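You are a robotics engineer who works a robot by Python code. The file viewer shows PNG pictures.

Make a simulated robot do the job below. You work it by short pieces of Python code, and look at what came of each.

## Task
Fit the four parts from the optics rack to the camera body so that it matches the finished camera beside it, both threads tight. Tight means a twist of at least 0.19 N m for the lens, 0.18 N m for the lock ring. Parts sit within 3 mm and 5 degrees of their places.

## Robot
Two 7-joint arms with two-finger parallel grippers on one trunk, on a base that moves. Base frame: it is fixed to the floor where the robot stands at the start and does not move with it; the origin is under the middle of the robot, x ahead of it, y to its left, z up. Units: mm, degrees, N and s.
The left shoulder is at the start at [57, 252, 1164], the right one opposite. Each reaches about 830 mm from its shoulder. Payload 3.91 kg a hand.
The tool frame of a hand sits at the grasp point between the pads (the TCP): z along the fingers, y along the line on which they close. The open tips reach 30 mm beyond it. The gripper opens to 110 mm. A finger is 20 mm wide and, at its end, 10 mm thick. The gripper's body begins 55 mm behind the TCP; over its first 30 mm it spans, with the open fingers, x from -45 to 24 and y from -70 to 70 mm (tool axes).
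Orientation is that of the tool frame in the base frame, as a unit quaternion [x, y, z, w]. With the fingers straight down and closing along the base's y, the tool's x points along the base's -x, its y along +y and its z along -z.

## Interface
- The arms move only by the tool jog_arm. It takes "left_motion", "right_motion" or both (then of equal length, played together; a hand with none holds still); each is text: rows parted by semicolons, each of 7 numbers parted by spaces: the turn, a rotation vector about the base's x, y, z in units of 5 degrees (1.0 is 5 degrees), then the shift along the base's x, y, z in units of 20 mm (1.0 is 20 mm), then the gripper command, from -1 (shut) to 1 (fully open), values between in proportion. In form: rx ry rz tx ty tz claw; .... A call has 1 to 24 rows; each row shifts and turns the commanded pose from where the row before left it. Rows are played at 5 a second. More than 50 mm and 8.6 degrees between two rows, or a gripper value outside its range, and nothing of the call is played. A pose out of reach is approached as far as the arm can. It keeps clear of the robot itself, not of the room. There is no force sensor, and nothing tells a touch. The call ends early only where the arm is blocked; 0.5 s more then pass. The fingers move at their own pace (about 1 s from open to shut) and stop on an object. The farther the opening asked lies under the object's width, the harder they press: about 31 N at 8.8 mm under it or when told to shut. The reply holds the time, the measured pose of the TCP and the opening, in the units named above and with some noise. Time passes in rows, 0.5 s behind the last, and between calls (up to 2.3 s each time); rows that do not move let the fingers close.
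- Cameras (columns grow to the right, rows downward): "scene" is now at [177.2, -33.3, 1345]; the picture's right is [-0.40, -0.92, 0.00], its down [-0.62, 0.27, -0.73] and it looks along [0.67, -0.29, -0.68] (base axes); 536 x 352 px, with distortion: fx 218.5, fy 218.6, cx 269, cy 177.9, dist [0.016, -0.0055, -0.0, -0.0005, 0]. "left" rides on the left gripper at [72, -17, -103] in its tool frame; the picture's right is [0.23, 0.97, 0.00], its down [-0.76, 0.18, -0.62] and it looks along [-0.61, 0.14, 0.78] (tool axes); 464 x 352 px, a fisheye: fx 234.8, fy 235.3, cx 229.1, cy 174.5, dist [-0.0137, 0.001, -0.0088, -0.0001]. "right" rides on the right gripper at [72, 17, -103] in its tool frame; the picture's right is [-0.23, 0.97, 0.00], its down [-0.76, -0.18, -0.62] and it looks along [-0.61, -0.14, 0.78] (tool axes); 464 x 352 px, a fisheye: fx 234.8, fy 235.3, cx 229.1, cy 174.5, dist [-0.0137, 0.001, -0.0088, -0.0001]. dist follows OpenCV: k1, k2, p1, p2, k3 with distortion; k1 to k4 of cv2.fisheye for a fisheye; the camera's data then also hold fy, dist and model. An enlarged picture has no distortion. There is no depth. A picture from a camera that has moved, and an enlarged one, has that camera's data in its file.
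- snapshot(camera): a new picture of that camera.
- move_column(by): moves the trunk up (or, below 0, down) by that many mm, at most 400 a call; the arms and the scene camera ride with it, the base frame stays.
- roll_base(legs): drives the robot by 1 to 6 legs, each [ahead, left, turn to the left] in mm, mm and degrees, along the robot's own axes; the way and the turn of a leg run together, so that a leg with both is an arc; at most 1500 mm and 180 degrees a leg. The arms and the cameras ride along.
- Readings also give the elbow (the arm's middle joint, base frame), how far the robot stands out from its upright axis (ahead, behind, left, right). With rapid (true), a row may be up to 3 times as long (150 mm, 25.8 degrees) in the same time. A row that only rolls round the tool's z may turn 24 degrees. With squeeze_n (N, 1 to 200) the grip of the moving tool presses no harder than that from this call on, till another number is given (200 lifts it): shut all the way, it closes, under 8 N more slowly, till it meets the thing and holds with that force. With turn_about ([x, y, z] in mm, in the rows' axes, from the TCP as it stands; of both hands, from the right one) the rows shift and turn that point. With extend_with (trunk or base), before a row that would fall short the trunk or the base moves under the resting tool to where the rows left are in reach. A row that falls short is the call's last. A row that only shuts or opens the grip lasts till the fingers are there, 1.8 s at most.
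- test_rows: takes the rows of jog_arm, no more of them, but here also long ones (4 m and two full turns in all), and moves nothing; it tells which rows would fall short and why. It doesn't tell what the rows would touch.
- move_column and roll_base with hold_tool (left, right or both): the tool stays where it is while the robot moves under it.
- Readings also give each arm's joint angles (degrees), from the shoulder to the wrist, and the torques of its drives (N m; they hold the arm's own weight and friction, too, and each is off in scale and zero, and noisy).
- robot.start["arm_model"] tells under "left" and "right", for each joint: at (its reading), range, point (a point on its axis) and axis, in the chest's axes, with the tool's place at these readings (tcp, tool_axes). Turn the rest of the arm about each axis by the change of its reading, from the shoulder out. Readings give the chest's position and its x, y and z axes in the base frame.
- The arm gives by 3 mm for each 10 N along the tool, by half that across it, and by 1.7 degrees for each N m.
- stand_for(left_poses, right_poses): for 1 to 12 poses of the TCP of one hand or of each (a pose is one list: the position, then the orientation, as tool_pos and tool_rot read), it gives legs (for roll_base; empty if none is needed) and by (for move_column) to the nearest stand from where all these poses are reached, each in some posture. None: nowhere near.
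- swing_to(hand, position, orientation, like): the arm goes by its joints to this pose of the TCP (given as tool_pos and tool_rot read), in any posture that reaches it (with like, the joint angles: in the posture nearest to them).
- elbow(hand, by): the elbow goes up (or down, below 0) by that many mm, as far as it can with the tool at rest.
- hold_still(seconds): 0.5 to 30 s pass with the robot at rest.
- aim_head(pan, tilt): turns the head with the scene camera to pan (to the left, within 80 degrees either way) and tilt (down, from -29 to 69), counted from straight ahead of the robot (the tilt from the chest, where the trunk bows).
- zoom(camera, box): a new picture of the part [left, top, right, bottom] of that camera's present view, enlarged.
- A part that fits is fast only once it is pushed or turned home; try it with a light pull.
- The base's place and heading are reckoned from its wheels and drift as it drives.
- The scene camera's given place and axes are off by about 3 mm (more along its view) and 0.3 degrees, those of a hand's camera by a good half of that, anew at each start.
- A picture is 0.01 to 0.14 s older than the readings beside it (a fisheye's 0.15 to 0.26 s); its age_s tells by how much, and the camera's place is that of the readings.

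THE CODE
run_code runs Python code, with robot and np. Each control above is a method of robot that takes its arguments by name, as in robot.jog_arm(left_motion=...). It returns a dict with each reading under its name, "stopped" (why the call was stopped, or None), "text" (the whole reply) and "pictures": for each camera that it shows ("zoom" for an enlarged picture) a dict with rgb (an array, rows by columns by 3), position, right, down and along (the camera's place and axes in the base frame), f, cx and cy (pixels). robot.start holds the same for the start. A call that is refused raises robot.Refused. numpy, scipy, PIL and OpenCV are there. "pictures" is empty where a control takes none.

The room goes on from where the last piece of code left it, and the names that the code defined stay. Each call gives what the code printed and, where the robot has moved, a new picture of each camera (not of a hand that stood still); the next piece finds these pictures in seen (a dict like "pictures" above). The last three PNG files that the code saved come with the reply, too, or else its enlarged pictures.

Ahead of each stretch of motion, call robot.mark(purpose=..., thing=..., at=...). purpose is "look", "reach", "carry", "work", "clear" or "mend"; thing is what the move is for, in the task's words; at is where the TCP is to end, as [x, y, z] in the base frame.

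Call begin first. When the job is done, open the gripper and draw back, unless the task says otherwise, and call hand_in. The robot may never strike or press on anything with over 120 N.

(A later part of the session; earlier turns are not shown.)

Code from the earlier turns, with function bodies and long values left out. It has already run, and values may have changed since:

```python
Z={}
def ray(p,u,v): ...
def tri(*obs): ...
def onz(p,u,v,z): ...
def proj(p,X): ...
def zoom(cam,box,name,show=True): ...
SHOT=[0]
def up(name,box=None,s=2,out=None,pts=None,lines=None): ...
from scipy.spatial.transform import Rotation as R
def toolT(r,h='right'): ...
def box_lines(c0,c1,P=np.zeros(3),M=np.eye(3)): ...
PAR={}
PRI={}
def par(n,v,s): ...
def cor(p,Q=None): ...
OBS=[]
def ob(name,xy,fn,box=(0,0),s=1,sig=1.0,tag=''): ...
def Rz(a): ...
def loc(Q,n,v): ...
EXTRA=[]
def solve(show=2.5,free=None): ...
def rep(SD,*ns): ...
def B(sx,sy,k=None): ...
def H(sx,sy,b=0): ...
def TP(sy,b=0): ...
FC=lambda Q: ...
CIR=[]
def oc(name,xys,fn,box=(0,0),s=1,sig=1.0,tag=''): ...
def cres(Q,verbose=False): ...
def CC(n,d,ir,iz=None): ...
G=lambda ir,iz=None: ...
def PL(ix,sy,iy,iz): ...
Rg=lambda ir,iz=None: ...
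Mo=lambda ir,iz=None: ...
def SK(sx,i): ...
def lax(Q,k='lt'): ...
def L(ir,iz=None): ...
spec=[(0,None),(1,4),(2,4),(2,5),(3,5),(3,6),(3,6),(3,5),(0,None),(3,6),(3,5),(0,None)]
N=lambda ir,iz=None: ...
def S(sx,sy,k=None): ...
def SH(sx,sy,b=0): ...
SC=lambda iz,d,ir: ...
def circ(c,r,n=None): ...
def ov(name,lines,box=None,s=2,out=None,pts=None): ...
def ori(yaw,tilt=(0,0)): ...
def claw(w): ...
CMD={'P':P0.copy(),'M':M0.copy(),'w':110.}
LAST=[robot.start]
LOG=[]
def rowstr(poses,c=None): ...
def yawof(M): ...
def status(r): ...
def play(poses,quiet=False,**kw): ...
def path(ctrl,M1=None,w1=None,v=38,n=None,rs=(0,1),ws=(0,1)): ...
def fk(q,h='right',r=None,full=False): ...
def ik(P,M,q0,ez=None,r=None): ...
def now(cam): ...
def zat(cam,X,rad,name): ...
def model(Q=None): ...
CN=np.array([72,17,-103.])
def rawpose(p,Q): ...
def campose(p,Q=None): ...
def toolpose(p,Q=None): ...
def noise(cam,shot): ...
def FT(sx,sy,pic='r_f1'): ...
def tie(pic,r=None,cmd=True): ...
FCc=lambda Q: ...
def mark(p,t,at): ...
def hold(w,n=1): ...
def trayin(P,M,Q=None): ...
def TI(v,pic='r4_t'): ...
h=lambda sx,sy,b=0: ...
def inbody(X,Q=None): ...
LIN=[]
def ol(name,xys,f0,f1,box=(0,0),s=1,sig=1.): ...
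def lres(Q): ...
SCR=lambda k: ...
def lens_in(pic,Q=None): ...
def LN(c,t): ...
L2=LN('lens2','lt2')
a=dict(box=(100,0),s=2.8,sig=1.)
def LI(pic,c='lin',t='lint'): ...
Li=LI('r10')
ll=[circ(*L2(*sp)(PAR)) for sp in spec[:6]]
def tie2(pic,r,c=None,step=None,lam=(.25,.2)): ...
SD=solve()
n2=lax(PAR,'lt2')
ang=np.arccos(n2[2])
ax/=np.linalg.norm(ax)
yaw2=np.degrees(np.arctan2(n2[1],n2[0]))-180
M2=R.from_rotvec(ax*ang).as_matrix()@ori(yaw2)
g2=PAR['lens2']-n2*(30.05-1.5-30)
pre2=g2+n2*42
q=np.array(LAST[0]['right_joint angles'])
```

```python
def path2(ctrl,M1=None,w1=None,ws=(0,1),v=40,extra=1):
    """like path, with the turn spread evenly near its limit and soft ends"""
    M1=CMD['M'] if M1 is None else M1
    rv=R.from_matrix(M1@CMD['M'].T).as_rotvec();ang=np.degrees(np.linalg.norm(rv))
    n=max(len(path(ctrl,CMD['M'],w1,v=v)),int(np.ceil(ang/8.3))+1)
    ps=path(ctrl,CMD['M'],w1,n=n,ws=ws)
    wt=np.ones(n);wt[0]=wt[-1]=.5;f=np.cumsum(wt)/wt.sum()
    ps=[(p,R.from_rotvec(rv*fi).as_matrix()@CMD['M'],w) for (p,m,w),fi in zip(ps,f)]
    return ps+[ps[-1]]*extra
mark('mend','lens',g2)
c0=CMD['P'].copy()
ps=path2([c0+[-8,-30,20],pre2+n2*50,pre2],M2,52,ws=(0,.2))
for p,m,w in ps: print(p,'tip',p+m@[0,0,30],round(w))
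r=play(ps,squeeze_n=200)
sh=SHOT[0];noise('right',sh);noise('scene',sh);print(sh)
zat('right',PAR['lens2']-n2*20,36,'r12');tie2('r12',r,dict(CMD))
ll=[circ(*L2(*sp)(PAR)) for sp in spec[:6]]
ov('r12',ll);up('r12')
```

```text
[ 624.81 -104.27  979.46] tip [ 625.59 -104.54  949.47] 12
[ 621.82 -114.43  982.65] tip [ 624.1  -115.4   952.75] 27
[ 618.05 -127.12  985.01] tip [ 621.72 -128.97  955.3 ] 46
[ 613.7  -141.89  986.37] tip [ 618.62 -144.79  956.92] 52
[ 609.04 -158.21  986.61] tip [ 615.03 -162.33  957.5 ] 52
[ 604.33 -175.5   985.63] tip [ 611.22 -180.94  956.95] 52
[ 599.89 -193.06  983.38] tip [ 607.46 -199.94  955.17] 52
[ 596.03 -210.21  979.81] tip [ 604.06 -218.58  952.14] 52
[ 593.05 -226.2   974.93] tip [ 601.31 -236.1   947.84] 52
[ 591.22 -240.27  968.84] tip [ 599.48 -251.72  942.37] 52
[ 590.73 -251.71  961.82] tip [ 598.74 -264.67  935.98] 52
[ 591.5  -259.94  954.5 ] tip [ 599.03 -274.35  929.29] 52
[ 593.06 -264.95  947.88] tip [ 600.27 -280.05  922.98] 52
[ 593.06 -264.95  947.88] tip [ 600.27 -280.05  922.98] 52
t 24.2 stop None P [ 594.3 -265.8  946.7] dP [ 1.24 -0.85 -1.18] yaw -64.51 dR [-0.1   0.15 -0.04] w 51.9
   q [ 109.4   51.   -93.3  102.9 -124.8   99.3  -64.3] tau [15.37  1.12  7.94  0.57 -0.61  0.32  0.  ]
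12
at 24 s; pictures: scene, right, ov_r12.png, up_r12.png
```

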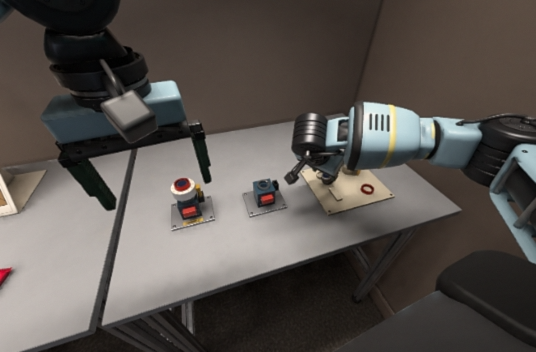

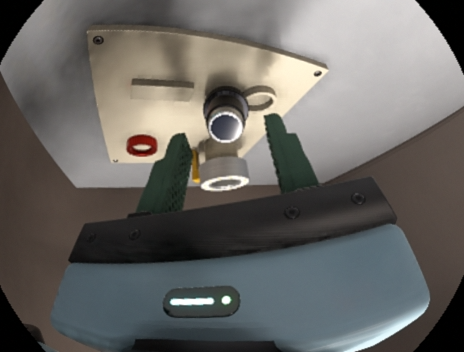

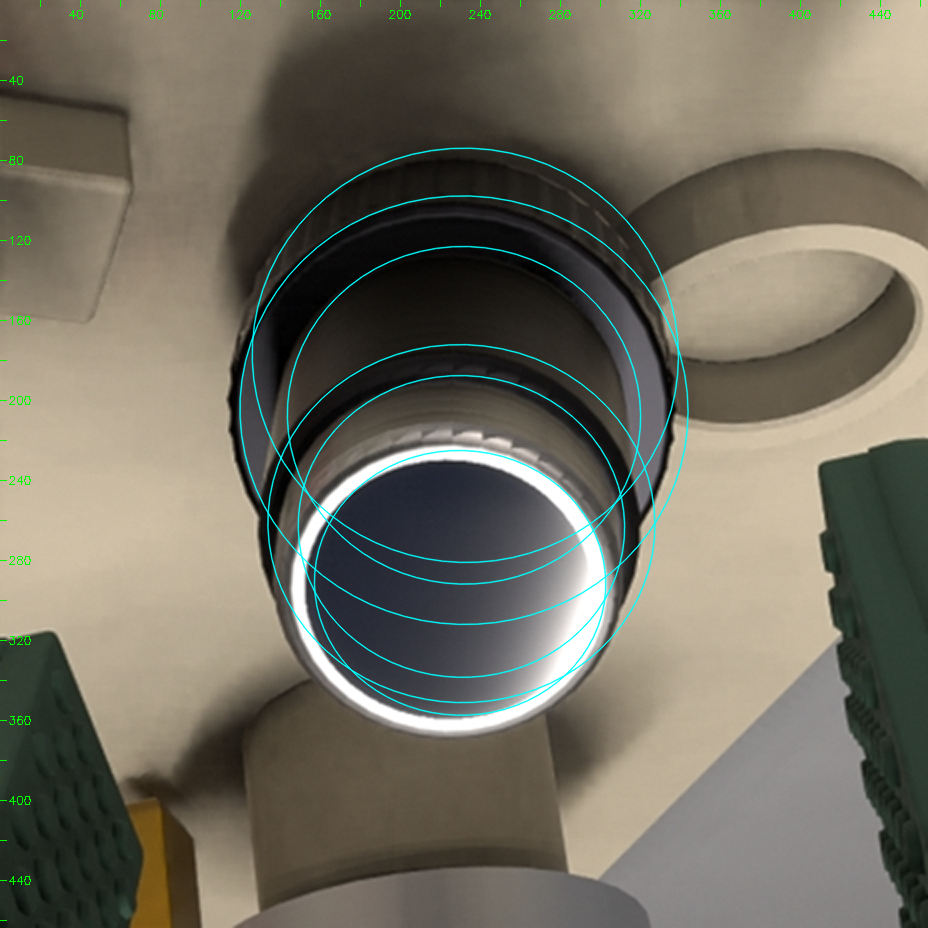

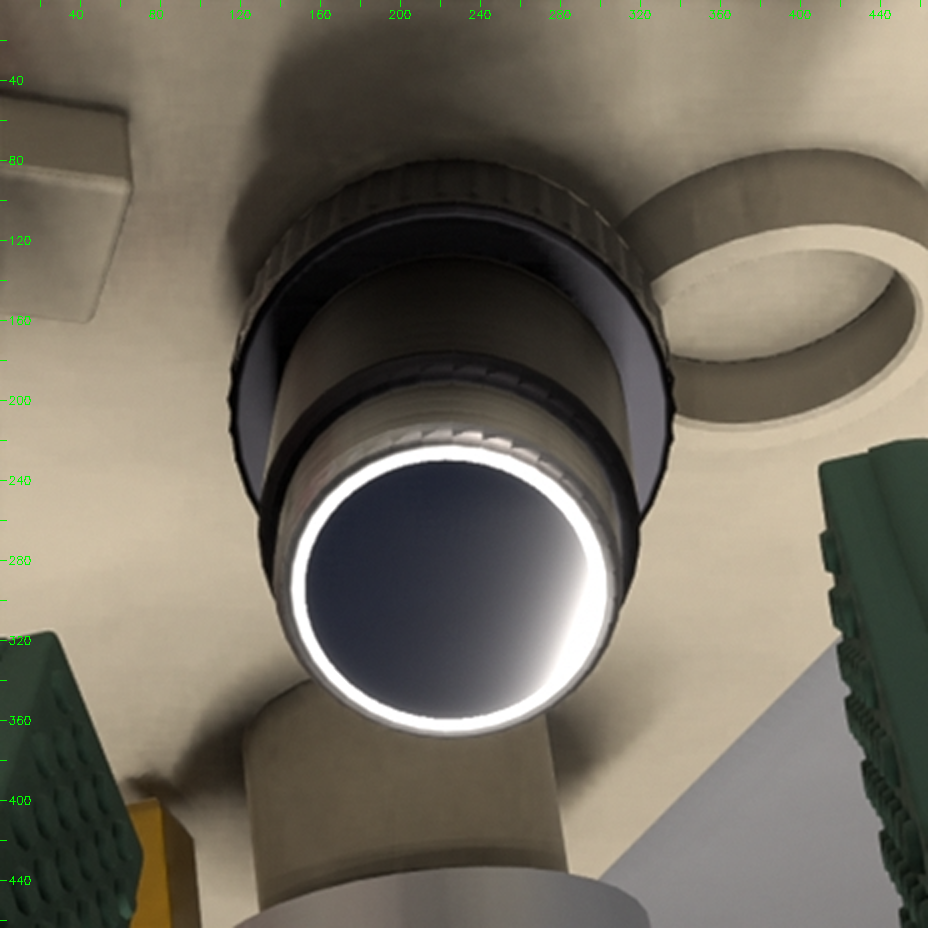

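```python
oc('r12',[(305,590),(448,460),(448,718),(345,495),(350,683)],L2(0),s=2,sig=1);oc('r12',[(450,158),(325,205),(575,197)],L2(3,6),s=2,sig=1.2);oc('r12',[(450,204),(229,410),(675,400)],L2(3,5),s=2,sig=1.5);oc('r12',[(450,256),(570,298)],L2(2,5),s=2,sig=1.5);oc('r12',[(258,530),(640,530),(450,352)],L2(2,4),s=2,sig=1.5);oc('r12',[(450,381)],L2(1,4),s=2,sig=1.5)
oc('r12',[(840,224),(700,257),(740,434)],N(0),s=2,sig=2);oc('r12',[(810,148),(690,175)],N(0,2),s=2,sig=2)
SD=solve();cres(PAR,True);rep(SD,'c_right','lens2','lt2','ld','nest','nd')
n2=lax(PAR,'lt2');P,M=toolpose('r12')
bc=M.T@(PAR['lens2']-n2*20-P);print('barrel centre in tool',bc,'axis deg',np.degrees(M.T@n2)[:2],'tool-cmd',P-CMD['P'])
```

```text
rms 0.5308541706190566
  big r2_t tray [172.75 380.75] [-1.14 -4.11]
  circ l_tray  [0.91 3.14 0.98]
  circ r_ring  [ 5.95 -1.95 -0.99]
  circ s_lens  [ 0.48  4.18  0.62  2.74 -0.62]
  circ r9_l  [ 0.22 -2.17 -2.1 ]
  circ r9_r  [ 0.26 -1.1   0.34 -1.19 -3.57]
  circ r9_r  [ 0.73  1.7  -3.14]
c_right [ 1.42  0.13 -4.59  0.02 -0.1   0.13] +- [0.26 0.38 0.54 0.07 0.07 0.07]
lens2 [ 603.16 -287.23  911.84] +- [0.43 0.57 0.67]
lt2 [-30.79 -14.69] +- [0.26 0.28]
ld [10.78 12.65 14.95 18.96  9.13 29.98 42.2 ] +- [0.04 0.13 0.06 0.06 0.16 0.15 0.19]
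nest [ 644.67 -305.25  873.59] +- [0.95 0.86 1.02]
nd [16.35 12.57  7.87] +- [0.3  0.42 0.35]
barrel centre in tool [-0.1  -0.96 63.17] axis deg [ 0.17 -0.17] tool-cmd [ 0.75 -0.01 -0.26]
at 24 s; pictures: none, as the robot has not moved
```

```python
c0=CMD['P'].copy()
g2=c0+M2@[bc[0],bc[1],bc[2]+10-31.8]
mark('mend','lens',g2)
ps=path([c0+M2@[bc[0],bc[1],12],g2],M2,40,n=4,ws=(.2,.8))
ps+=[(g2,M2,40),(g2,M2,0)]
r=play(ps)
w0=r['right_gripper_width'];Z['g13']=now('right');zat('right',PAR['lens2']-n2*20,40,'r13');up('r13')
if 27<w0<31:
    mark('carry','lens',PAR['body'][:3]+[0,0,8.15+50])
    r=play([(g2+[0,0,d],M2,0) for d in (3,9,16,20)])
    zat('right',CMD['P']+M2@[0,0,22],40,'r14');up('r14')
```

```text
t 25.8 stop None P [ 603.5 -285.8  913.5] dP [ 1.33  0.46 -0.1 ] yaw -64.51 dR [-0.1   0.15 -0.04] w 28.9
   q [ 106.3   51.7  -94.6   98.9 -127.7   94.   -65.9] tau [15.02  1.17  7.92  0.25 -0.53  0.23 -0.03]
t 27.1 stop None P [ 602.7 -286.8  933.4] dP [ 0.53 -0.54 -0.2 ] yaw -64.51 dR [-0.1   0.15 -0.04] w 28.9
   q [ 108.    52.3  -93.6  100.  -126.4   96.   -66.9] tau [15.52  0.58  8.61  0.2  -0.54  0.22 -0.06]
at 27 s; pictures: scene, right, up_r13.png, up_r14.png
```

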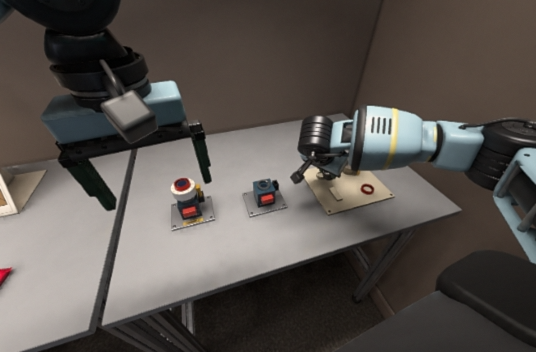

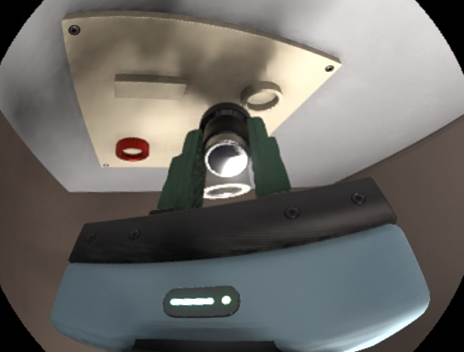

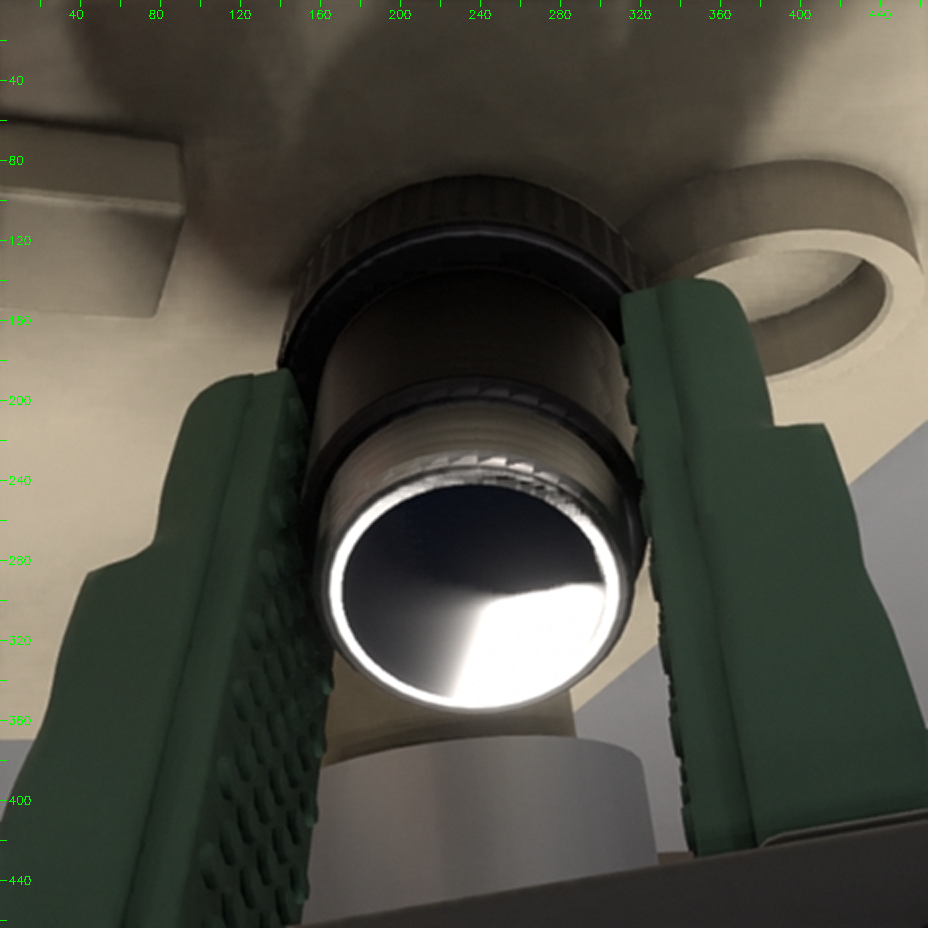

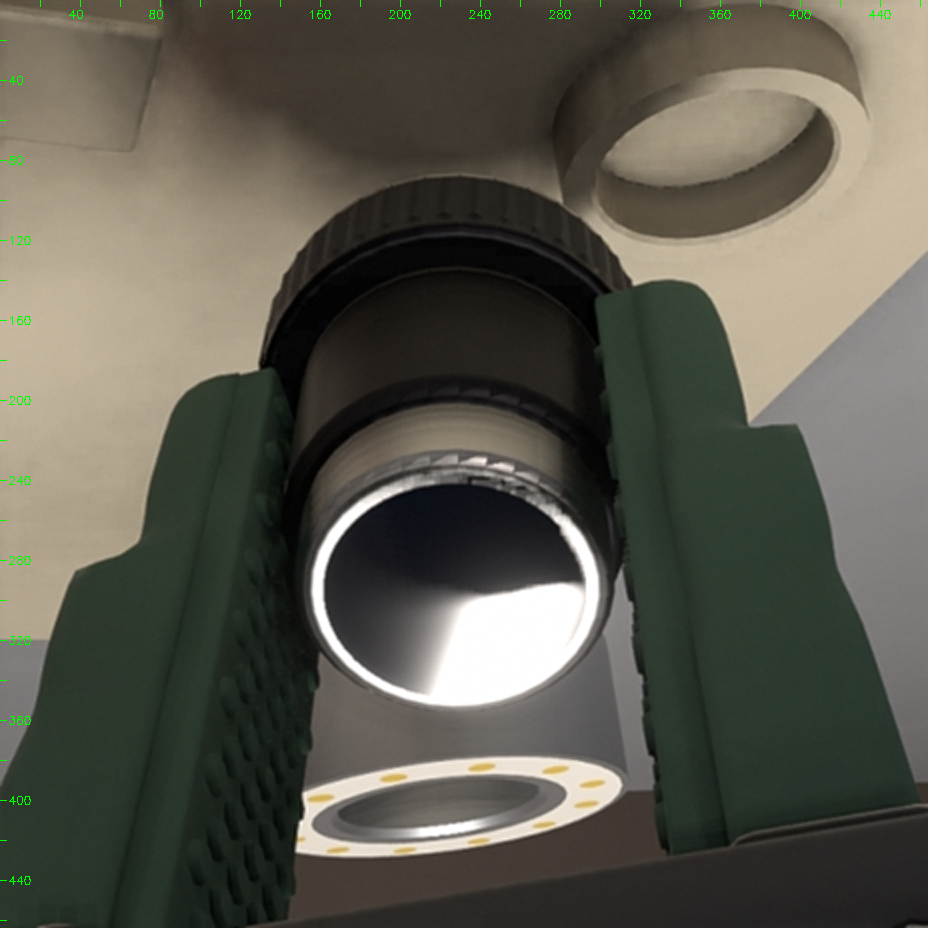

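```python
hv=PAR['body'][:3]+[0,0,8.15+49+8]
c0=CMD['P'].copy()
ps=path2([c0+[0,5,60],hv+[-3,-50,25],hv],ori(30))
for p,m,w in ps: print(p,'bottom',p+m@[0,0,49])
r=play(ps)
sh=SHOT[0];noise('right',sh);noise('scene',sh);noise('left',sh);print(sh)
zat('right',hv-[0,0,38],48,'r15');tie2('r15',r,dict(CMD));up('r15')
zat('scene',hv-[0,0,50],50,'s15');up('s15')
zat('left',hv-[0,0,50],50,'l15');up('l15')
```

```text
[ 602.36 -284.22  943.35] bottom [ 614.67 -307.76  902.17]
[ 603.12 -278.23  954.87] bottom [ 616.21 -299.39  912.66]
[ 604.6  -267.4   966.32] bottom [ 618.07 -286.09  923.08]
[ 606.68 -252.36  976.37] bottom [ 620.17 -268.53  932.13]
[ 609.2  -234.23  984.51] bottom [ 622.31 -247.9   939.32]
[ 611.95 -214.16  990.62] bottom [ 624.31 -225.39  944.56]
[ 614.76 -193.2   994.75] bottom [ 626.01 -202.1   947.89]
[ 617.47 -172.33  996.97] bottom [ 627.26 -179.05  949.43]
[ 619.94 -152.45  997.41] bottom [ 627.97 -157.2   949.31]
[ 622.04 -134.37  996.25] bottom [ 628.04 -137.39  947.71]
[ 623.69 -118.79  993.76] bottom [ 627.42 -120.37  944.93]
[ 624.83 -106.25  990.32] bottom [ 626.11 -106.7   941.34]
[625.5  -97.06 986.51] bottom [625.5  -97.06 937.51]
[625.5  -97.06 986.51] bottom [625.5  -97.06 937.51]
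t 30.2 stop None P [624.9 -97.4 985.8] dP [-0.6  -0.34 -0.71] yaw 29.91 dR [-0.22 -0.06 -0.09] w 28.9
   q [ 113.7   33.2  -87.1   82.4  -90.9   92.7 -160.8] tau [17.9   0.2   8.48  0.05 -0.12 -0.08  0.02]
15
at 30 s; pictures: scene, right, up_r15.png, up_s15.png, up_l15.png
```

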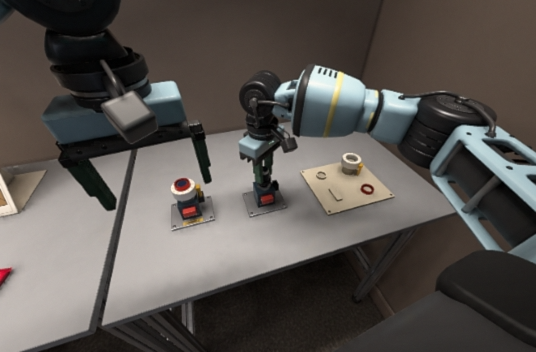

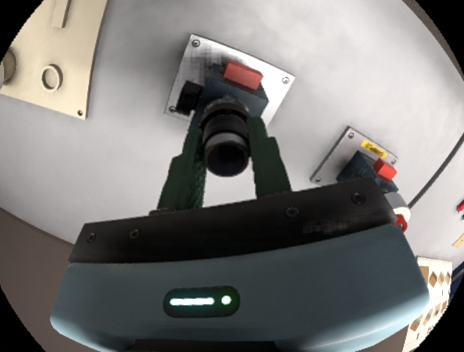

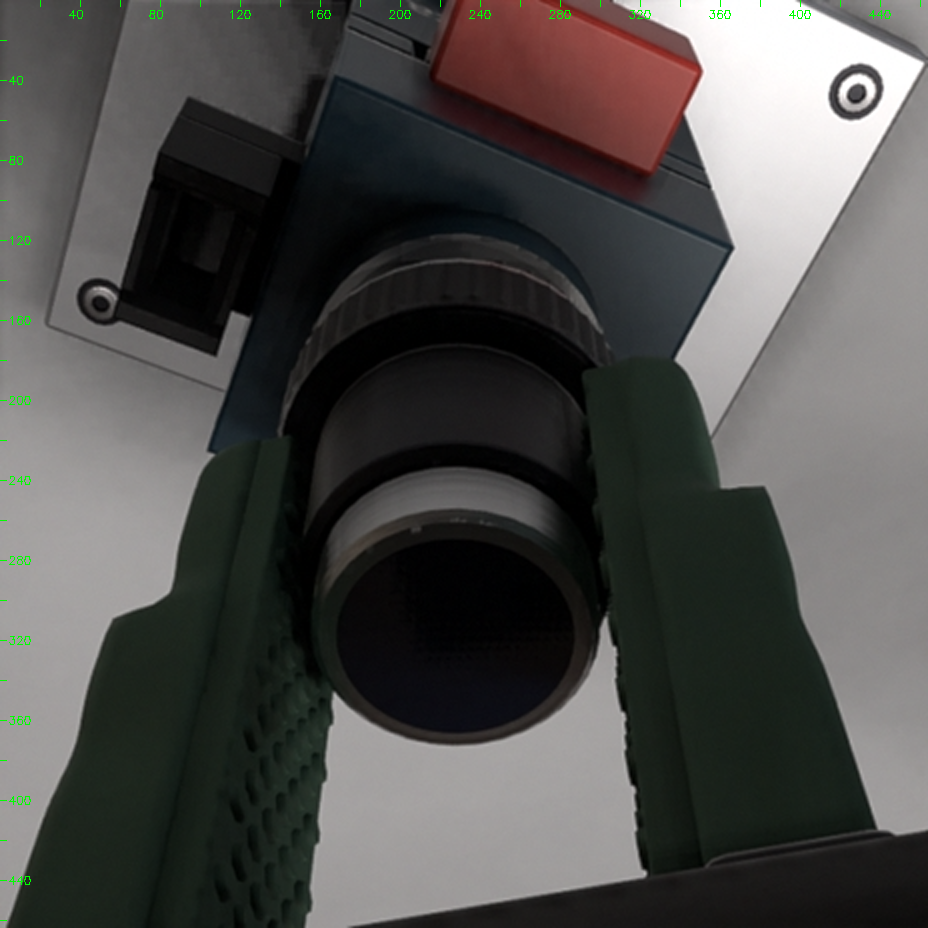

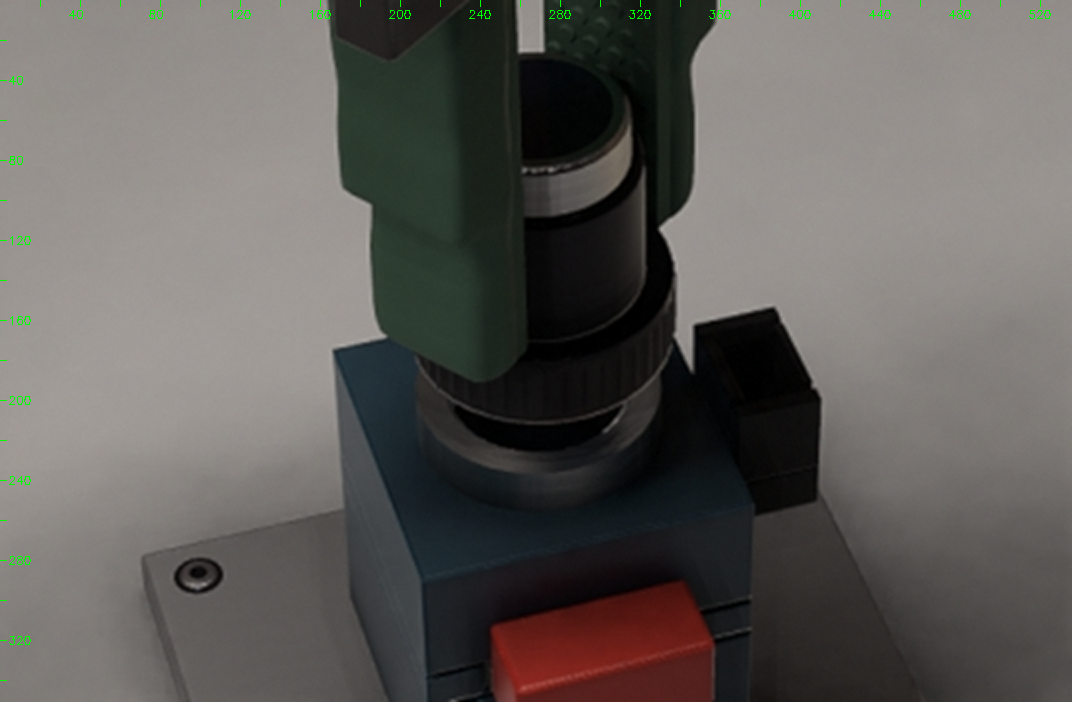

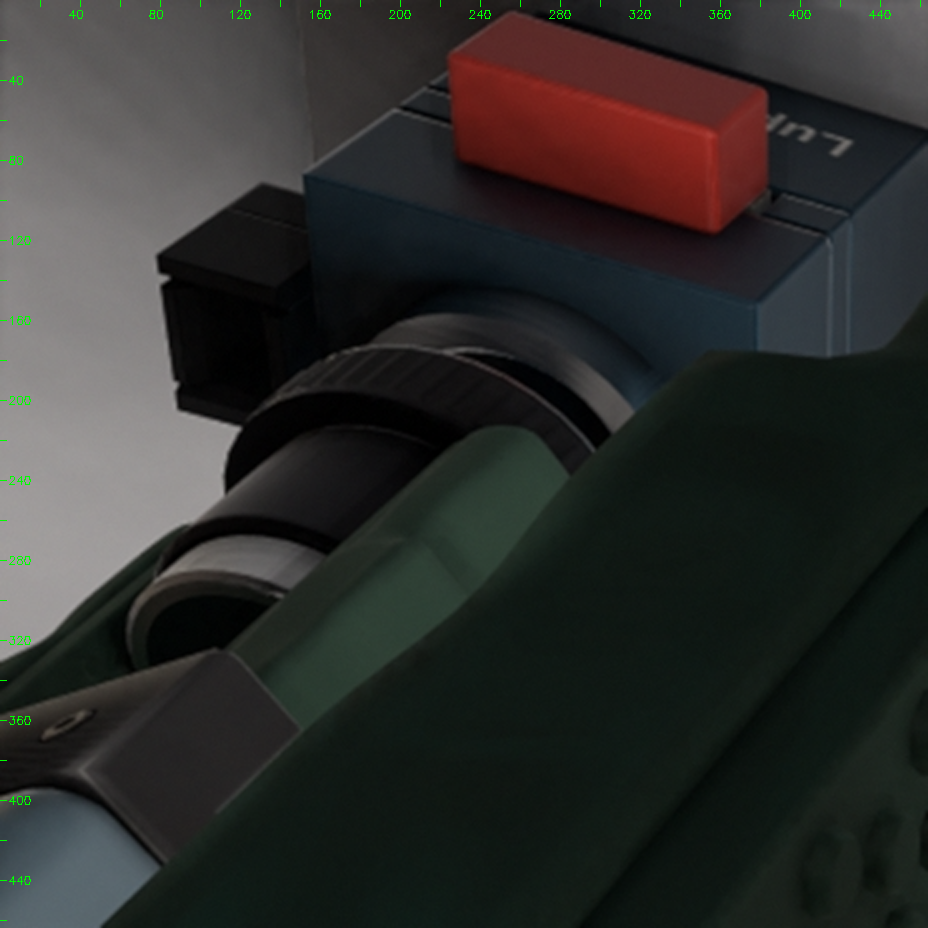

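```python
for xy,f in [((335,77),B(-1,-1)),((735,248),B(-1,1)),((207,451),B(1,-1)),((857,92),SCR('bodyFL'))]: ob('r15',xy,f,s=2,sig=1,tag='body')
oc('r15',[(455,234),(370,259),(550,268)],Mo(0,2),s=2)
for xy,f in [((333,351),B(1,1)),((425,581),B(-1,1)),((754,505),B(-1,-1)),((199,574),SCR('bodyBL')),((694,326),SK(1,1)),((775,307),SK(1,2))]: ob('s15',xy,f,s=2,tag='body')
oc('s15',[(416,405),(540,474),(662,400)],Mo(0,2),s=2,sig=1.3);oc('s15',[(540,451),(470,428)],Mo(1,2),s=2,sig=1.3)
for xy,f in [((304,175),B(-1,-1)),((757,304),B(-1,1)),((157,258),SK(-1,2)),((177,409),SK(1,2))]: ob('l15',xy,f,s=2,tag='body')
oc('l15',[(450,313),(385,333),(570,350)],Mo(0,2),s=2,sig=1.3)
par('lin2',[0,0,2],10);par('lint2',[0,0],5);Li=LI('r15','lin2','lint2')
oc('r15',[(337,635),(574,635),(455,539),(455,732)],Li(0),s=2,sig=1);oc('r15',[(450,258),(335,305),(565,300)],Li(3,6),s=2);oc('r15',[(450,305),(285,420)],Li(3,5),s=2,sig=1.5);oc('r15',[(450,345)],Li(2,5),s=2);oc('r15',[(452,467)],Li(1,4),s=2);oc('r15',[(452,443)],Li(2,4),s=2,sig=1.5)
oc('s15',[(545,425),(450,399),(640,392),(676,335)],Li(3,6),s=2);oc('s15',[(545,342),(620,315)],Li(2,5),s=2);oc('s15',[(545,217),(610,194)],Li(1,4),s=2);oc('s15',[(613,105),(545,62),(545,157)],Li(0),s=2,sig=1.3)
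oc('l15',[(390,346),(480,364),(570,425)],Li(3,6),s=2);oc('l15',[(223,475),(340,390)],Li(3,5),s=2,sig=1.3);oc('l15',[(345,426)],Li(2,5),s=2);oc('l15',[(245,535)],Li(1,4),s=2);oc('l15',[(146,642),(215,595)],Li(0),s=2,sig=1.3)
SD=solve();cres(PAR,True);rep(SD,'c_right','body','lin2','lint2','ld','md')
c,_,a_=Li(3,6)(PAR);print('knurl bottom rel body',c-PAR['body'][:3],'axis deg',np.degrees(a_[:2]),'tool-cmd',toolpose('r15')[0]-CMD['P'])
P,M=toolpose('r15');print('knurl bottom in tool',M.T@(c-P), 'tool axis',np.degrees(M[:2,2]))
ll=[circ(*Li(*sp)(PAR)) for sp in spec[:6]]+model()['body']
ov('s15',ll);ov('l15',ll);ov('r15',ll)
```

```text
rms 0.5276832003353821
  big r2_t tray [172.75 380.75] [-1.16 -4.1 ]
  circ l_tray  [0.95 3.16 1.02]
  circ r_ring  [ 5.96 -1.96 -0.98]
  circ s_lens  [ 0.46  4.18  0.64  2.74 -0.64]
  circ r9_l  [ 0.3  -2.12 -2.  ]
  circ r9_r  [ 0.25 -1.1   0.34 -1.18 -3.56]
  circ r9_r  [ 0.73  1.69 -3.15]
c_right [ 1.38  0.1  -4.37  0.01 -0.09  0.15] +- [0.26 0.37 0.51 0.07 0.07 0.07]
body [625.63 -97.25 921.27  -5.85] +- [0.38 0.27 0.58 0.1 ]
lin2 [-0.19 -0.15  2.83] +- [0.35 0.23 0.66]
lint2 [0.42 0.6 ] +- [0.34 0.29]
ld [10.77 12.65 14.94 18.95  9.12 30.03 42.21] +- [0.04 0.12 0.06 0.06 0.15 0.14 0.18]
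md [17.94 13.69  8.18  0.36  8.92] +- [0.07 0.08 0.11 0.42 0.2 ]
knurl bottom rel body [-0.51 -0.45 19.58] axis deg [0.17 0.88] tool-cmd [-0.51  0.05 -0.62]
knurl bottom in tool [ 0.24 -0.47 45.04] tool axis [ 0.14 -0.22]
at 30 s; pictures: ov_s15.png, ov_l15.png, ov_r15.png
```

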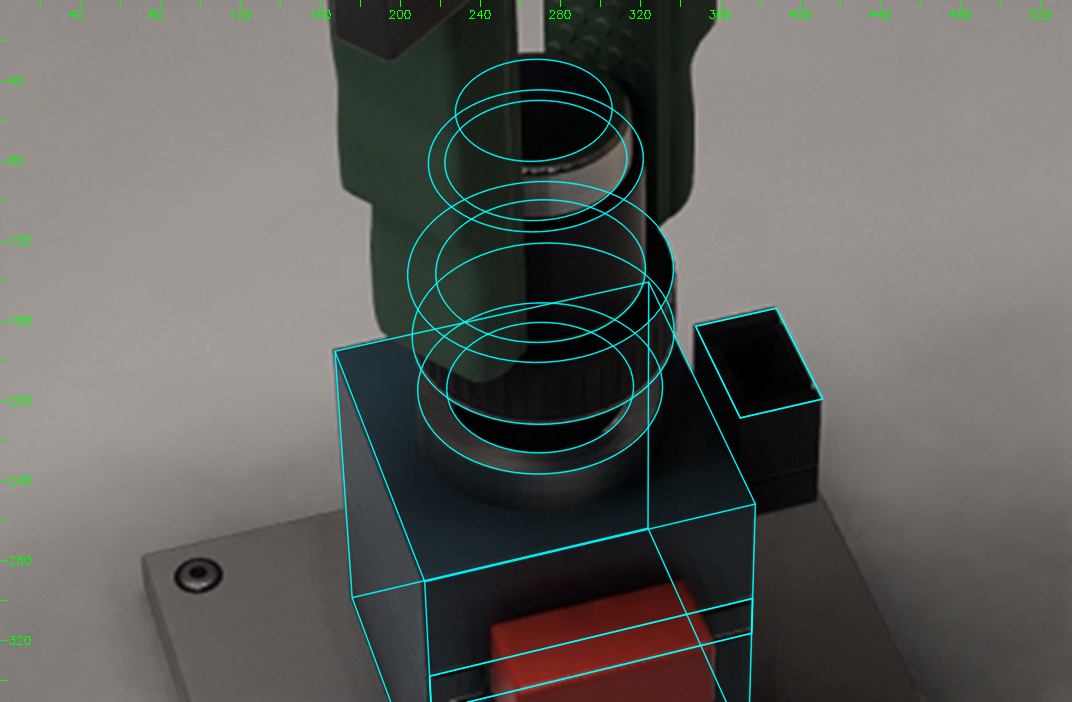

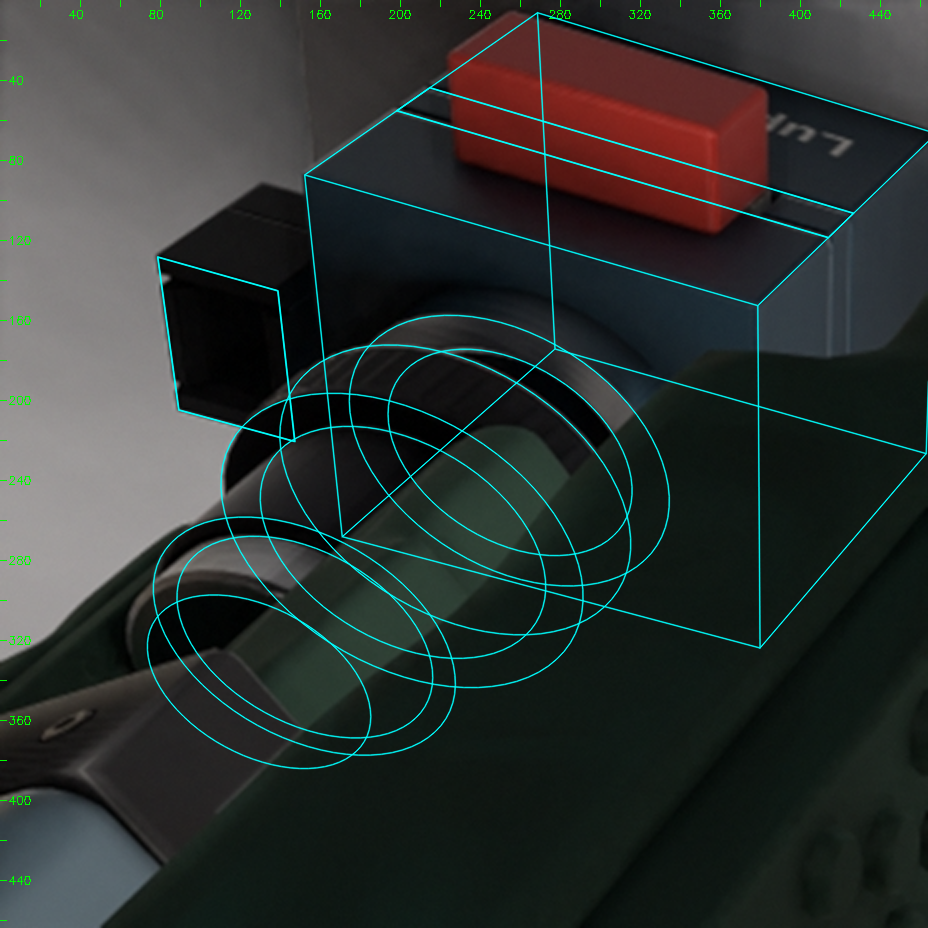

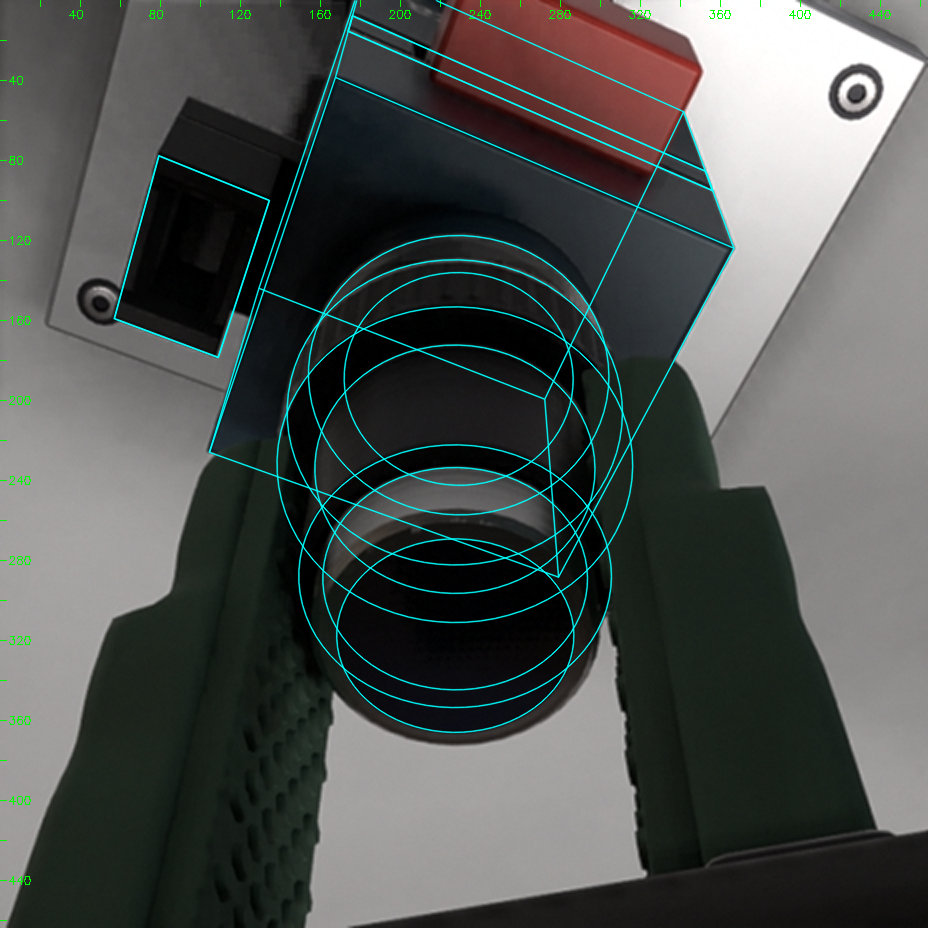

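```python
def wrench(r,r0):
    q=r['right_joint angles'];P,M,pts,axs=fk(q,r=r,full=True)
    J=np.array([np.r_[np.cross(a,(P-p)/1000),a] for p,a in zip(pts,axs)])
    d=np.array(r['right_joint torques'])-np.array(r0['right_joint torques']);w=1/np.array([.4,.4,.3,.25,.07,.07,.03])
    return np.linalg.lstsq(J*w[:,None],d*w,rcond=None)[0]
RF=r
AX=CMD['P']+[.5,.3,0];Z0=CMD['P'][2]
def at(z,yaw,w=0): return (np.array([AX[0],AX[1],z]),ori(yaw),w)
r=play([at(Z0-d,30) for d in (3,6,8,9,9)])
print('wrench',wrench(r,RF),'fk',fk(r['right_joint angles'])[0]-fk(RF['right_joint angles'],r=RF)[0])
sh=SHOT[0];noise('right',sh);noise('scene',sh)
zat('right',hv-[0,0,45],48,'r16');up('r16')
zat('scene',hv-[0,0,50],50,'s16');up('s16')
```

```text
t 31.3 stop None P [626.4 -96.5 976.6] dP [ 0.4   0.26 -0.91] yaw 29.91 dR [-0.22 -0.06 -0.09] w 28.8
   q [ 113.    33.1  -87.4   82.3  -91.5   91.9 -160.8] tau [18.51  0.63  8.15 -0.53 -0.19  0.28 -0.07]
wrench [ 2.41 -0.71  0.95 -0.2   0.64  0.09] fk [ 0.86  0.62 -8.11]
at 31 s; pictures: scene, right, up_r16.png, up_s16.png
```

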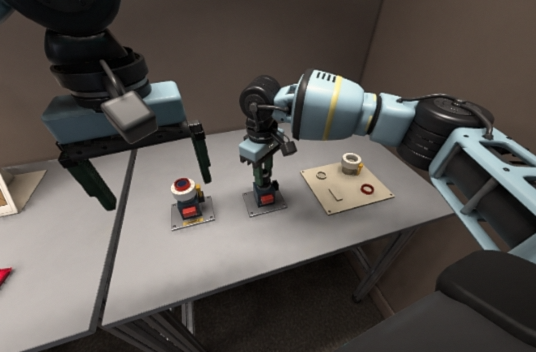

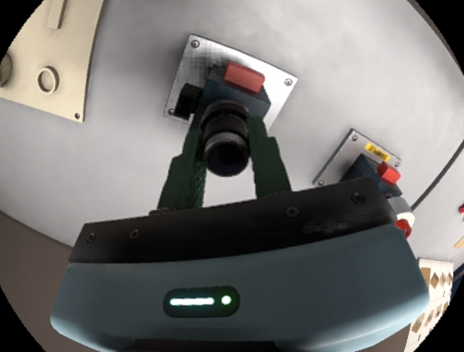

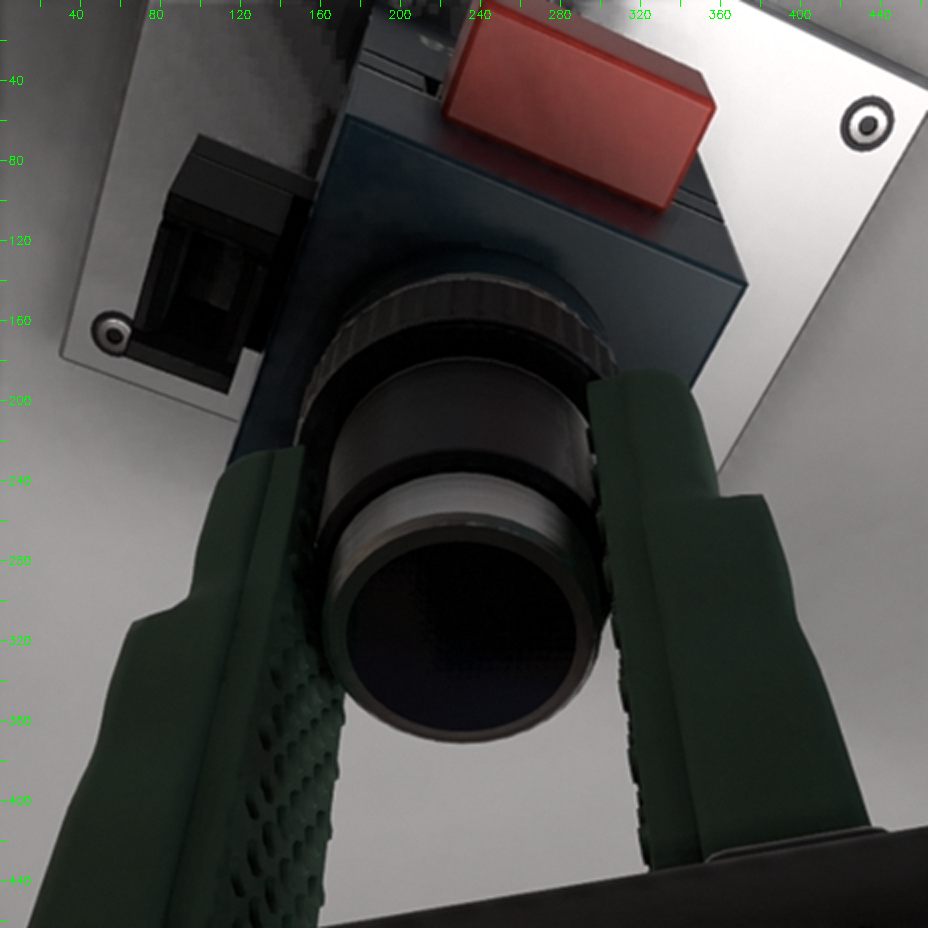

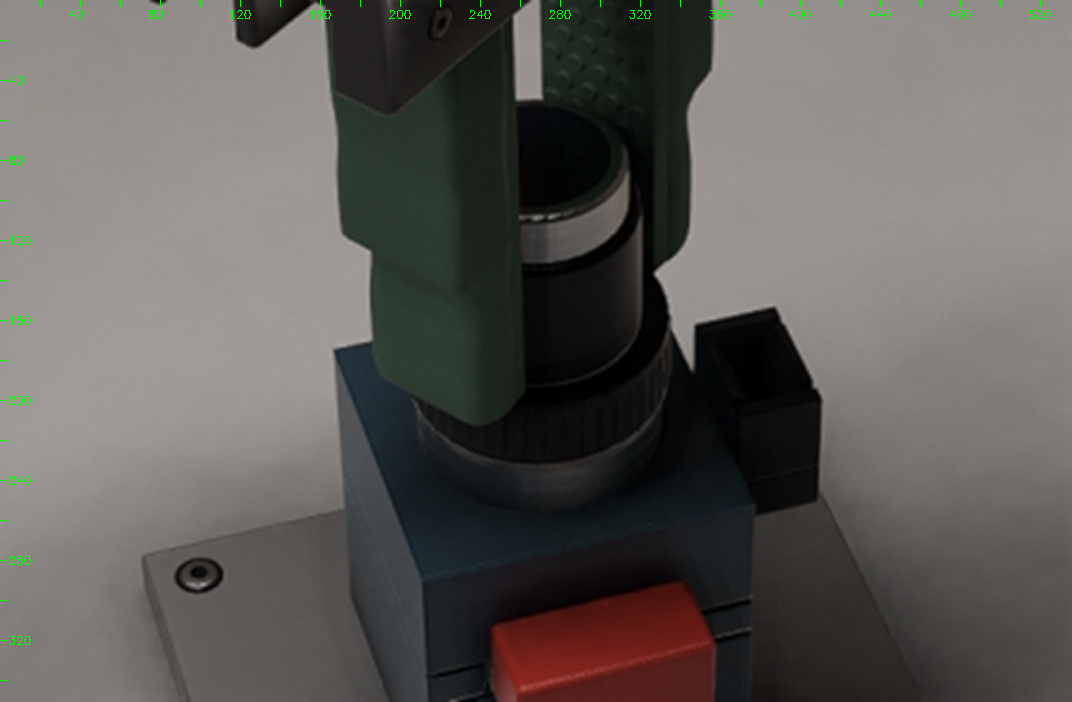

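```python
def quick(obs,cir,free,verbose=True):
    """fit only a few parameters to a few new observations"""
    global OBS,CIR,LIN,EXTRA
    sv=(OBS[:],CIR[:],LIN[:],EXTRA[:])
    OBS[:]=[];CIR[:]=[];LIN[:]=[];EXTRA[:]=[]
    for o in obs: ob(o[0],o[1],o[2],s=o[3] if len(o)>3 else 2)
    for c in cir: oc(c[0],c[1],c[2],s=c[3] if len(c)>3 else 2)
    if cir: EXTRA.append(cres)
    try:
        SD=solve(free=free)
        if cir: cres(PAR,True)
    finally: OBS[:],CIR[:],LIN[:],EXTRA[:]=sv
    return SD
def lensfit(obs,cir,shots):
    par('lz',PAR['body'][:3]+[0,0,52],[1,1,10]);par('lzt',[0,0],1.5);Lz=LN('lz','lzt')
    SD=quick(obs,[(c[0],c[1],Lz(*c[2])) for c in cir],['lz','lzt']+shots)
    kb=Lz(3,6)(PAR)[0]-PAR['body'][:3]
    print('knurl bottom',kb,'gap %.2f'%(kb[2]-PAR['md'][2]),'tilt',PAR['lzt'],'sd',SD['lz'])
PRI['n_right_16']=(np.zeros(6),np.array([1.5]*3+[.1]*3))
lensfit([('s16',(334,350),B(1,1)),('s16',(425,581),B(-1,1)),('s16',(754,505),B(-1,-1)),('s16',(199,574),SCR('bodyBL')),
 ('r16',(347,114),B(-1,-1)),('r16',(749,285),B(-1,1)),('r16',(868,124),SCR('bodyFL'))],
 [('s16',[(545,463),(450,440),(640,428),(670,375)],(3,6)),('s16',[(545,386),(620,358)],(2,5)),('s16',[(545,263),(610,238)],(1,4)),('s16',[(611,153),(545,109),(545,204)],(0,)),
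  ('r16',[(346,635),(577,635),(462,541),(462,731)],(0,)),('r16',[(463,273),(350,318),(575,312)],(3,6)),('r16',[(463,356)],(2,5)),('r16',[(463,473)],(1,4))],['n_scene_16','n_right_16'])
```

```text
rms 0.4671782466178767
  circ s16  [-0.74 -2.03 -0.74]
knurl bottom [ 0.27 -0.31 10.43] gap 2.25 tilt [-0.    0.16] sd [0.33 0.18 0.4 ]
at 31 s; pictures: none, as the robot has not moved
```

```python
mark('work','lens',[AX[0],AX[1],Z0-12])
YAW=[30.]
def turn(deg,z1,w=0,step=20,settle=1,**kw):
    n=int(np.ceil(abs(deg)/step));y0=YAW[0];z0=CMD['P'][2]
    ps=[at(z0+(z1-z0)*(i+1)/n,y0-deg*(i+1)/n,w) for i in range(n)];ps+=[ps[-1]]*settle
    r=play(ps,**kw);YAW[0]=y0-deg
    print('   wrench',wrench(r,RF),'fk',fk(r['right_joint angles'],r=r)[0]-fk(RF['right_joint angles'],r=RF)[0],'cmd dz %.2f'%(CMD['P'][2]-Z0))
    return r
r=play([at(Z0-10,30),at(Z0-10.5,30)],squeeze_n=12);print(wrench(r,RF))
r=turn(60,Z0-10.8)
sh=SHOT[0];noise('right',sh);noise('scene',sh);print(sh)
zat('right',hv-[0,0,45],48,'r18');up('r18')
zat('scene',hv-[0,0,50],50,'s18');up('s18')
```

```text
t 31.9 stop None P [626.5 -96.5 976.6] dP [0.5  0.26 0.59] yaw 29.91 dR [-0.22 -0.06 -0.09] w 29.1
   q [ 112.9   33.   -87.4   82.1  -91.4   92.  -160.9] tau [18.18  0.28  8.39 -1.09 -0.58 -0.26 -0.1 ]
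[ 6.34  0.3  -0.43 -0.23  0.74  0.12]
t 32.9 stop None P [626.5 -96.8 976.5] dP [ 0.5  -0.04  0.79] yaw -30.02 dR [-0.05  0.25 -0.02] w 29.1
   q [ 113.4   33.1  -87.8   82.1  -90.9   91.8 -101.1] tau [17.9   0.09  8.14  0.09 -0.1  -0.01 -0.05]
   wrench [ 0.25  0.12 -0.27 -0.07  0.11  0.07] fk [ 0.77  0.32 -8.38] cmd dz -10.80
18
at 33 s; pictures: scene, right, up_r18.png, up_s18.png
```

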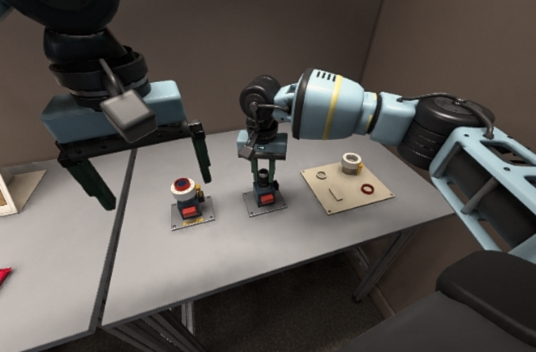

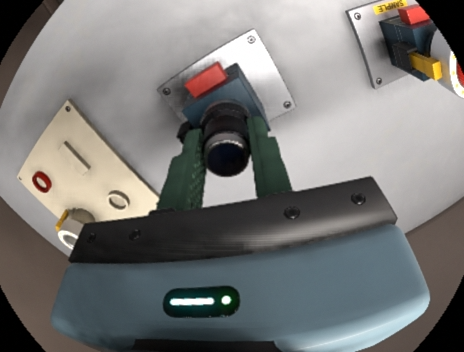

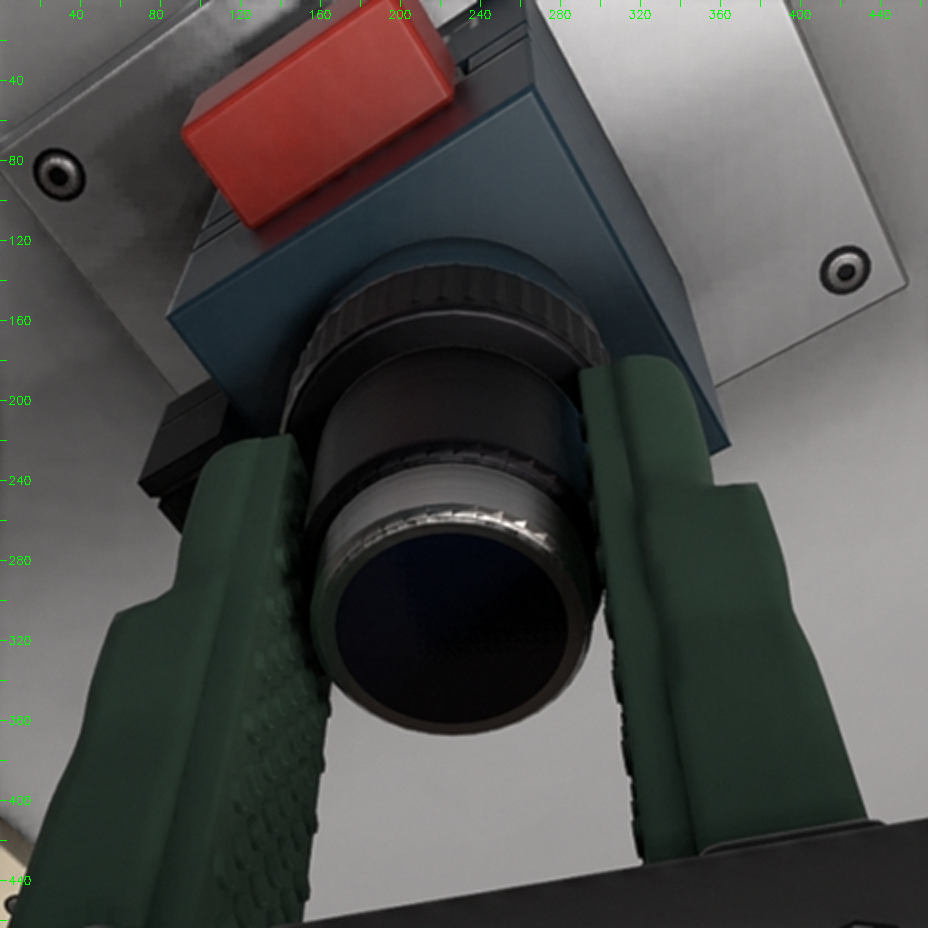

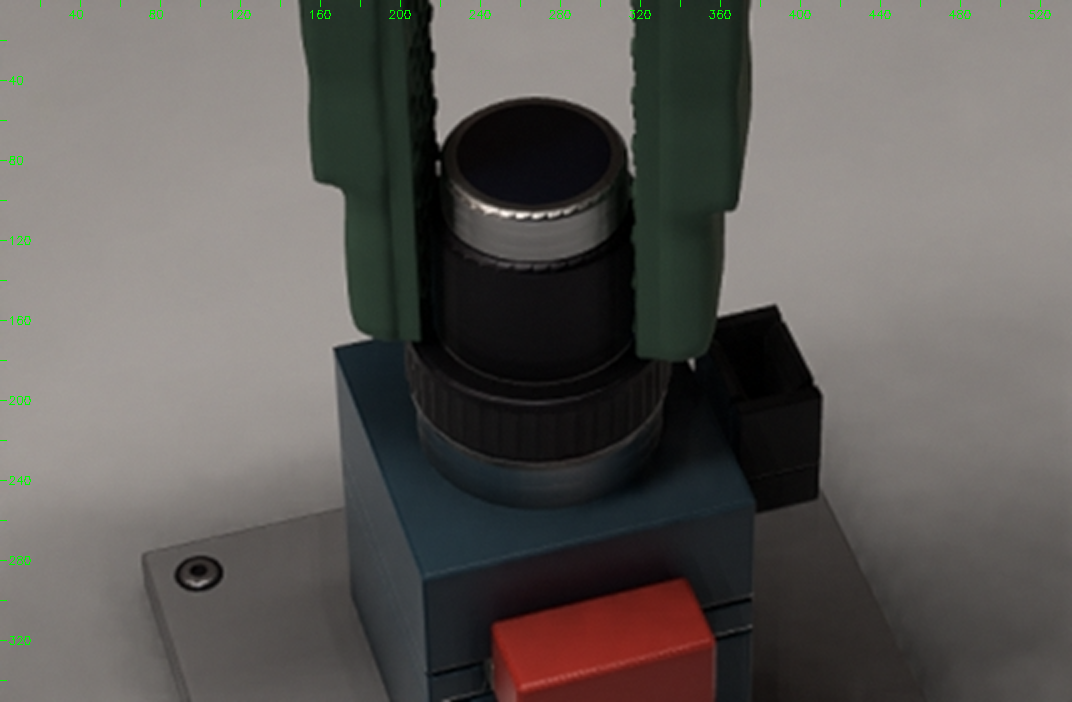

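```python
r=turn(120,Z0-11.5)
sh=SHOT[0];noise('right',sh);noise('scene',sh);print(sh)
zat('right',hv-[0,0,45],48,'r19');up('r19')
zat('scene',hv-[0,0,50],50,'s19');up('s19')
```

```text
t 34.6 stop None P [625.9 -97.  976.1] dP [-0.1  -0.24  1.09] yaw -150.09 dR [ 0.16  0.28 -0.09] w 29.1
   q [112.2  33.3 -86.2  82.2 -91.8  92.3  18.9] tau [17.11  0.11  7.37 -1.21 -0.57 -0.21  0.06]
   wrench [ 6.78  1.   -2.79 -0.4   0.86 -0.04] fk [ 0.4  -0.05 -9.02] cmd dz -11.50
19
at 35 s; pictures: scene, right, up_r19.png, up_s19.png
```

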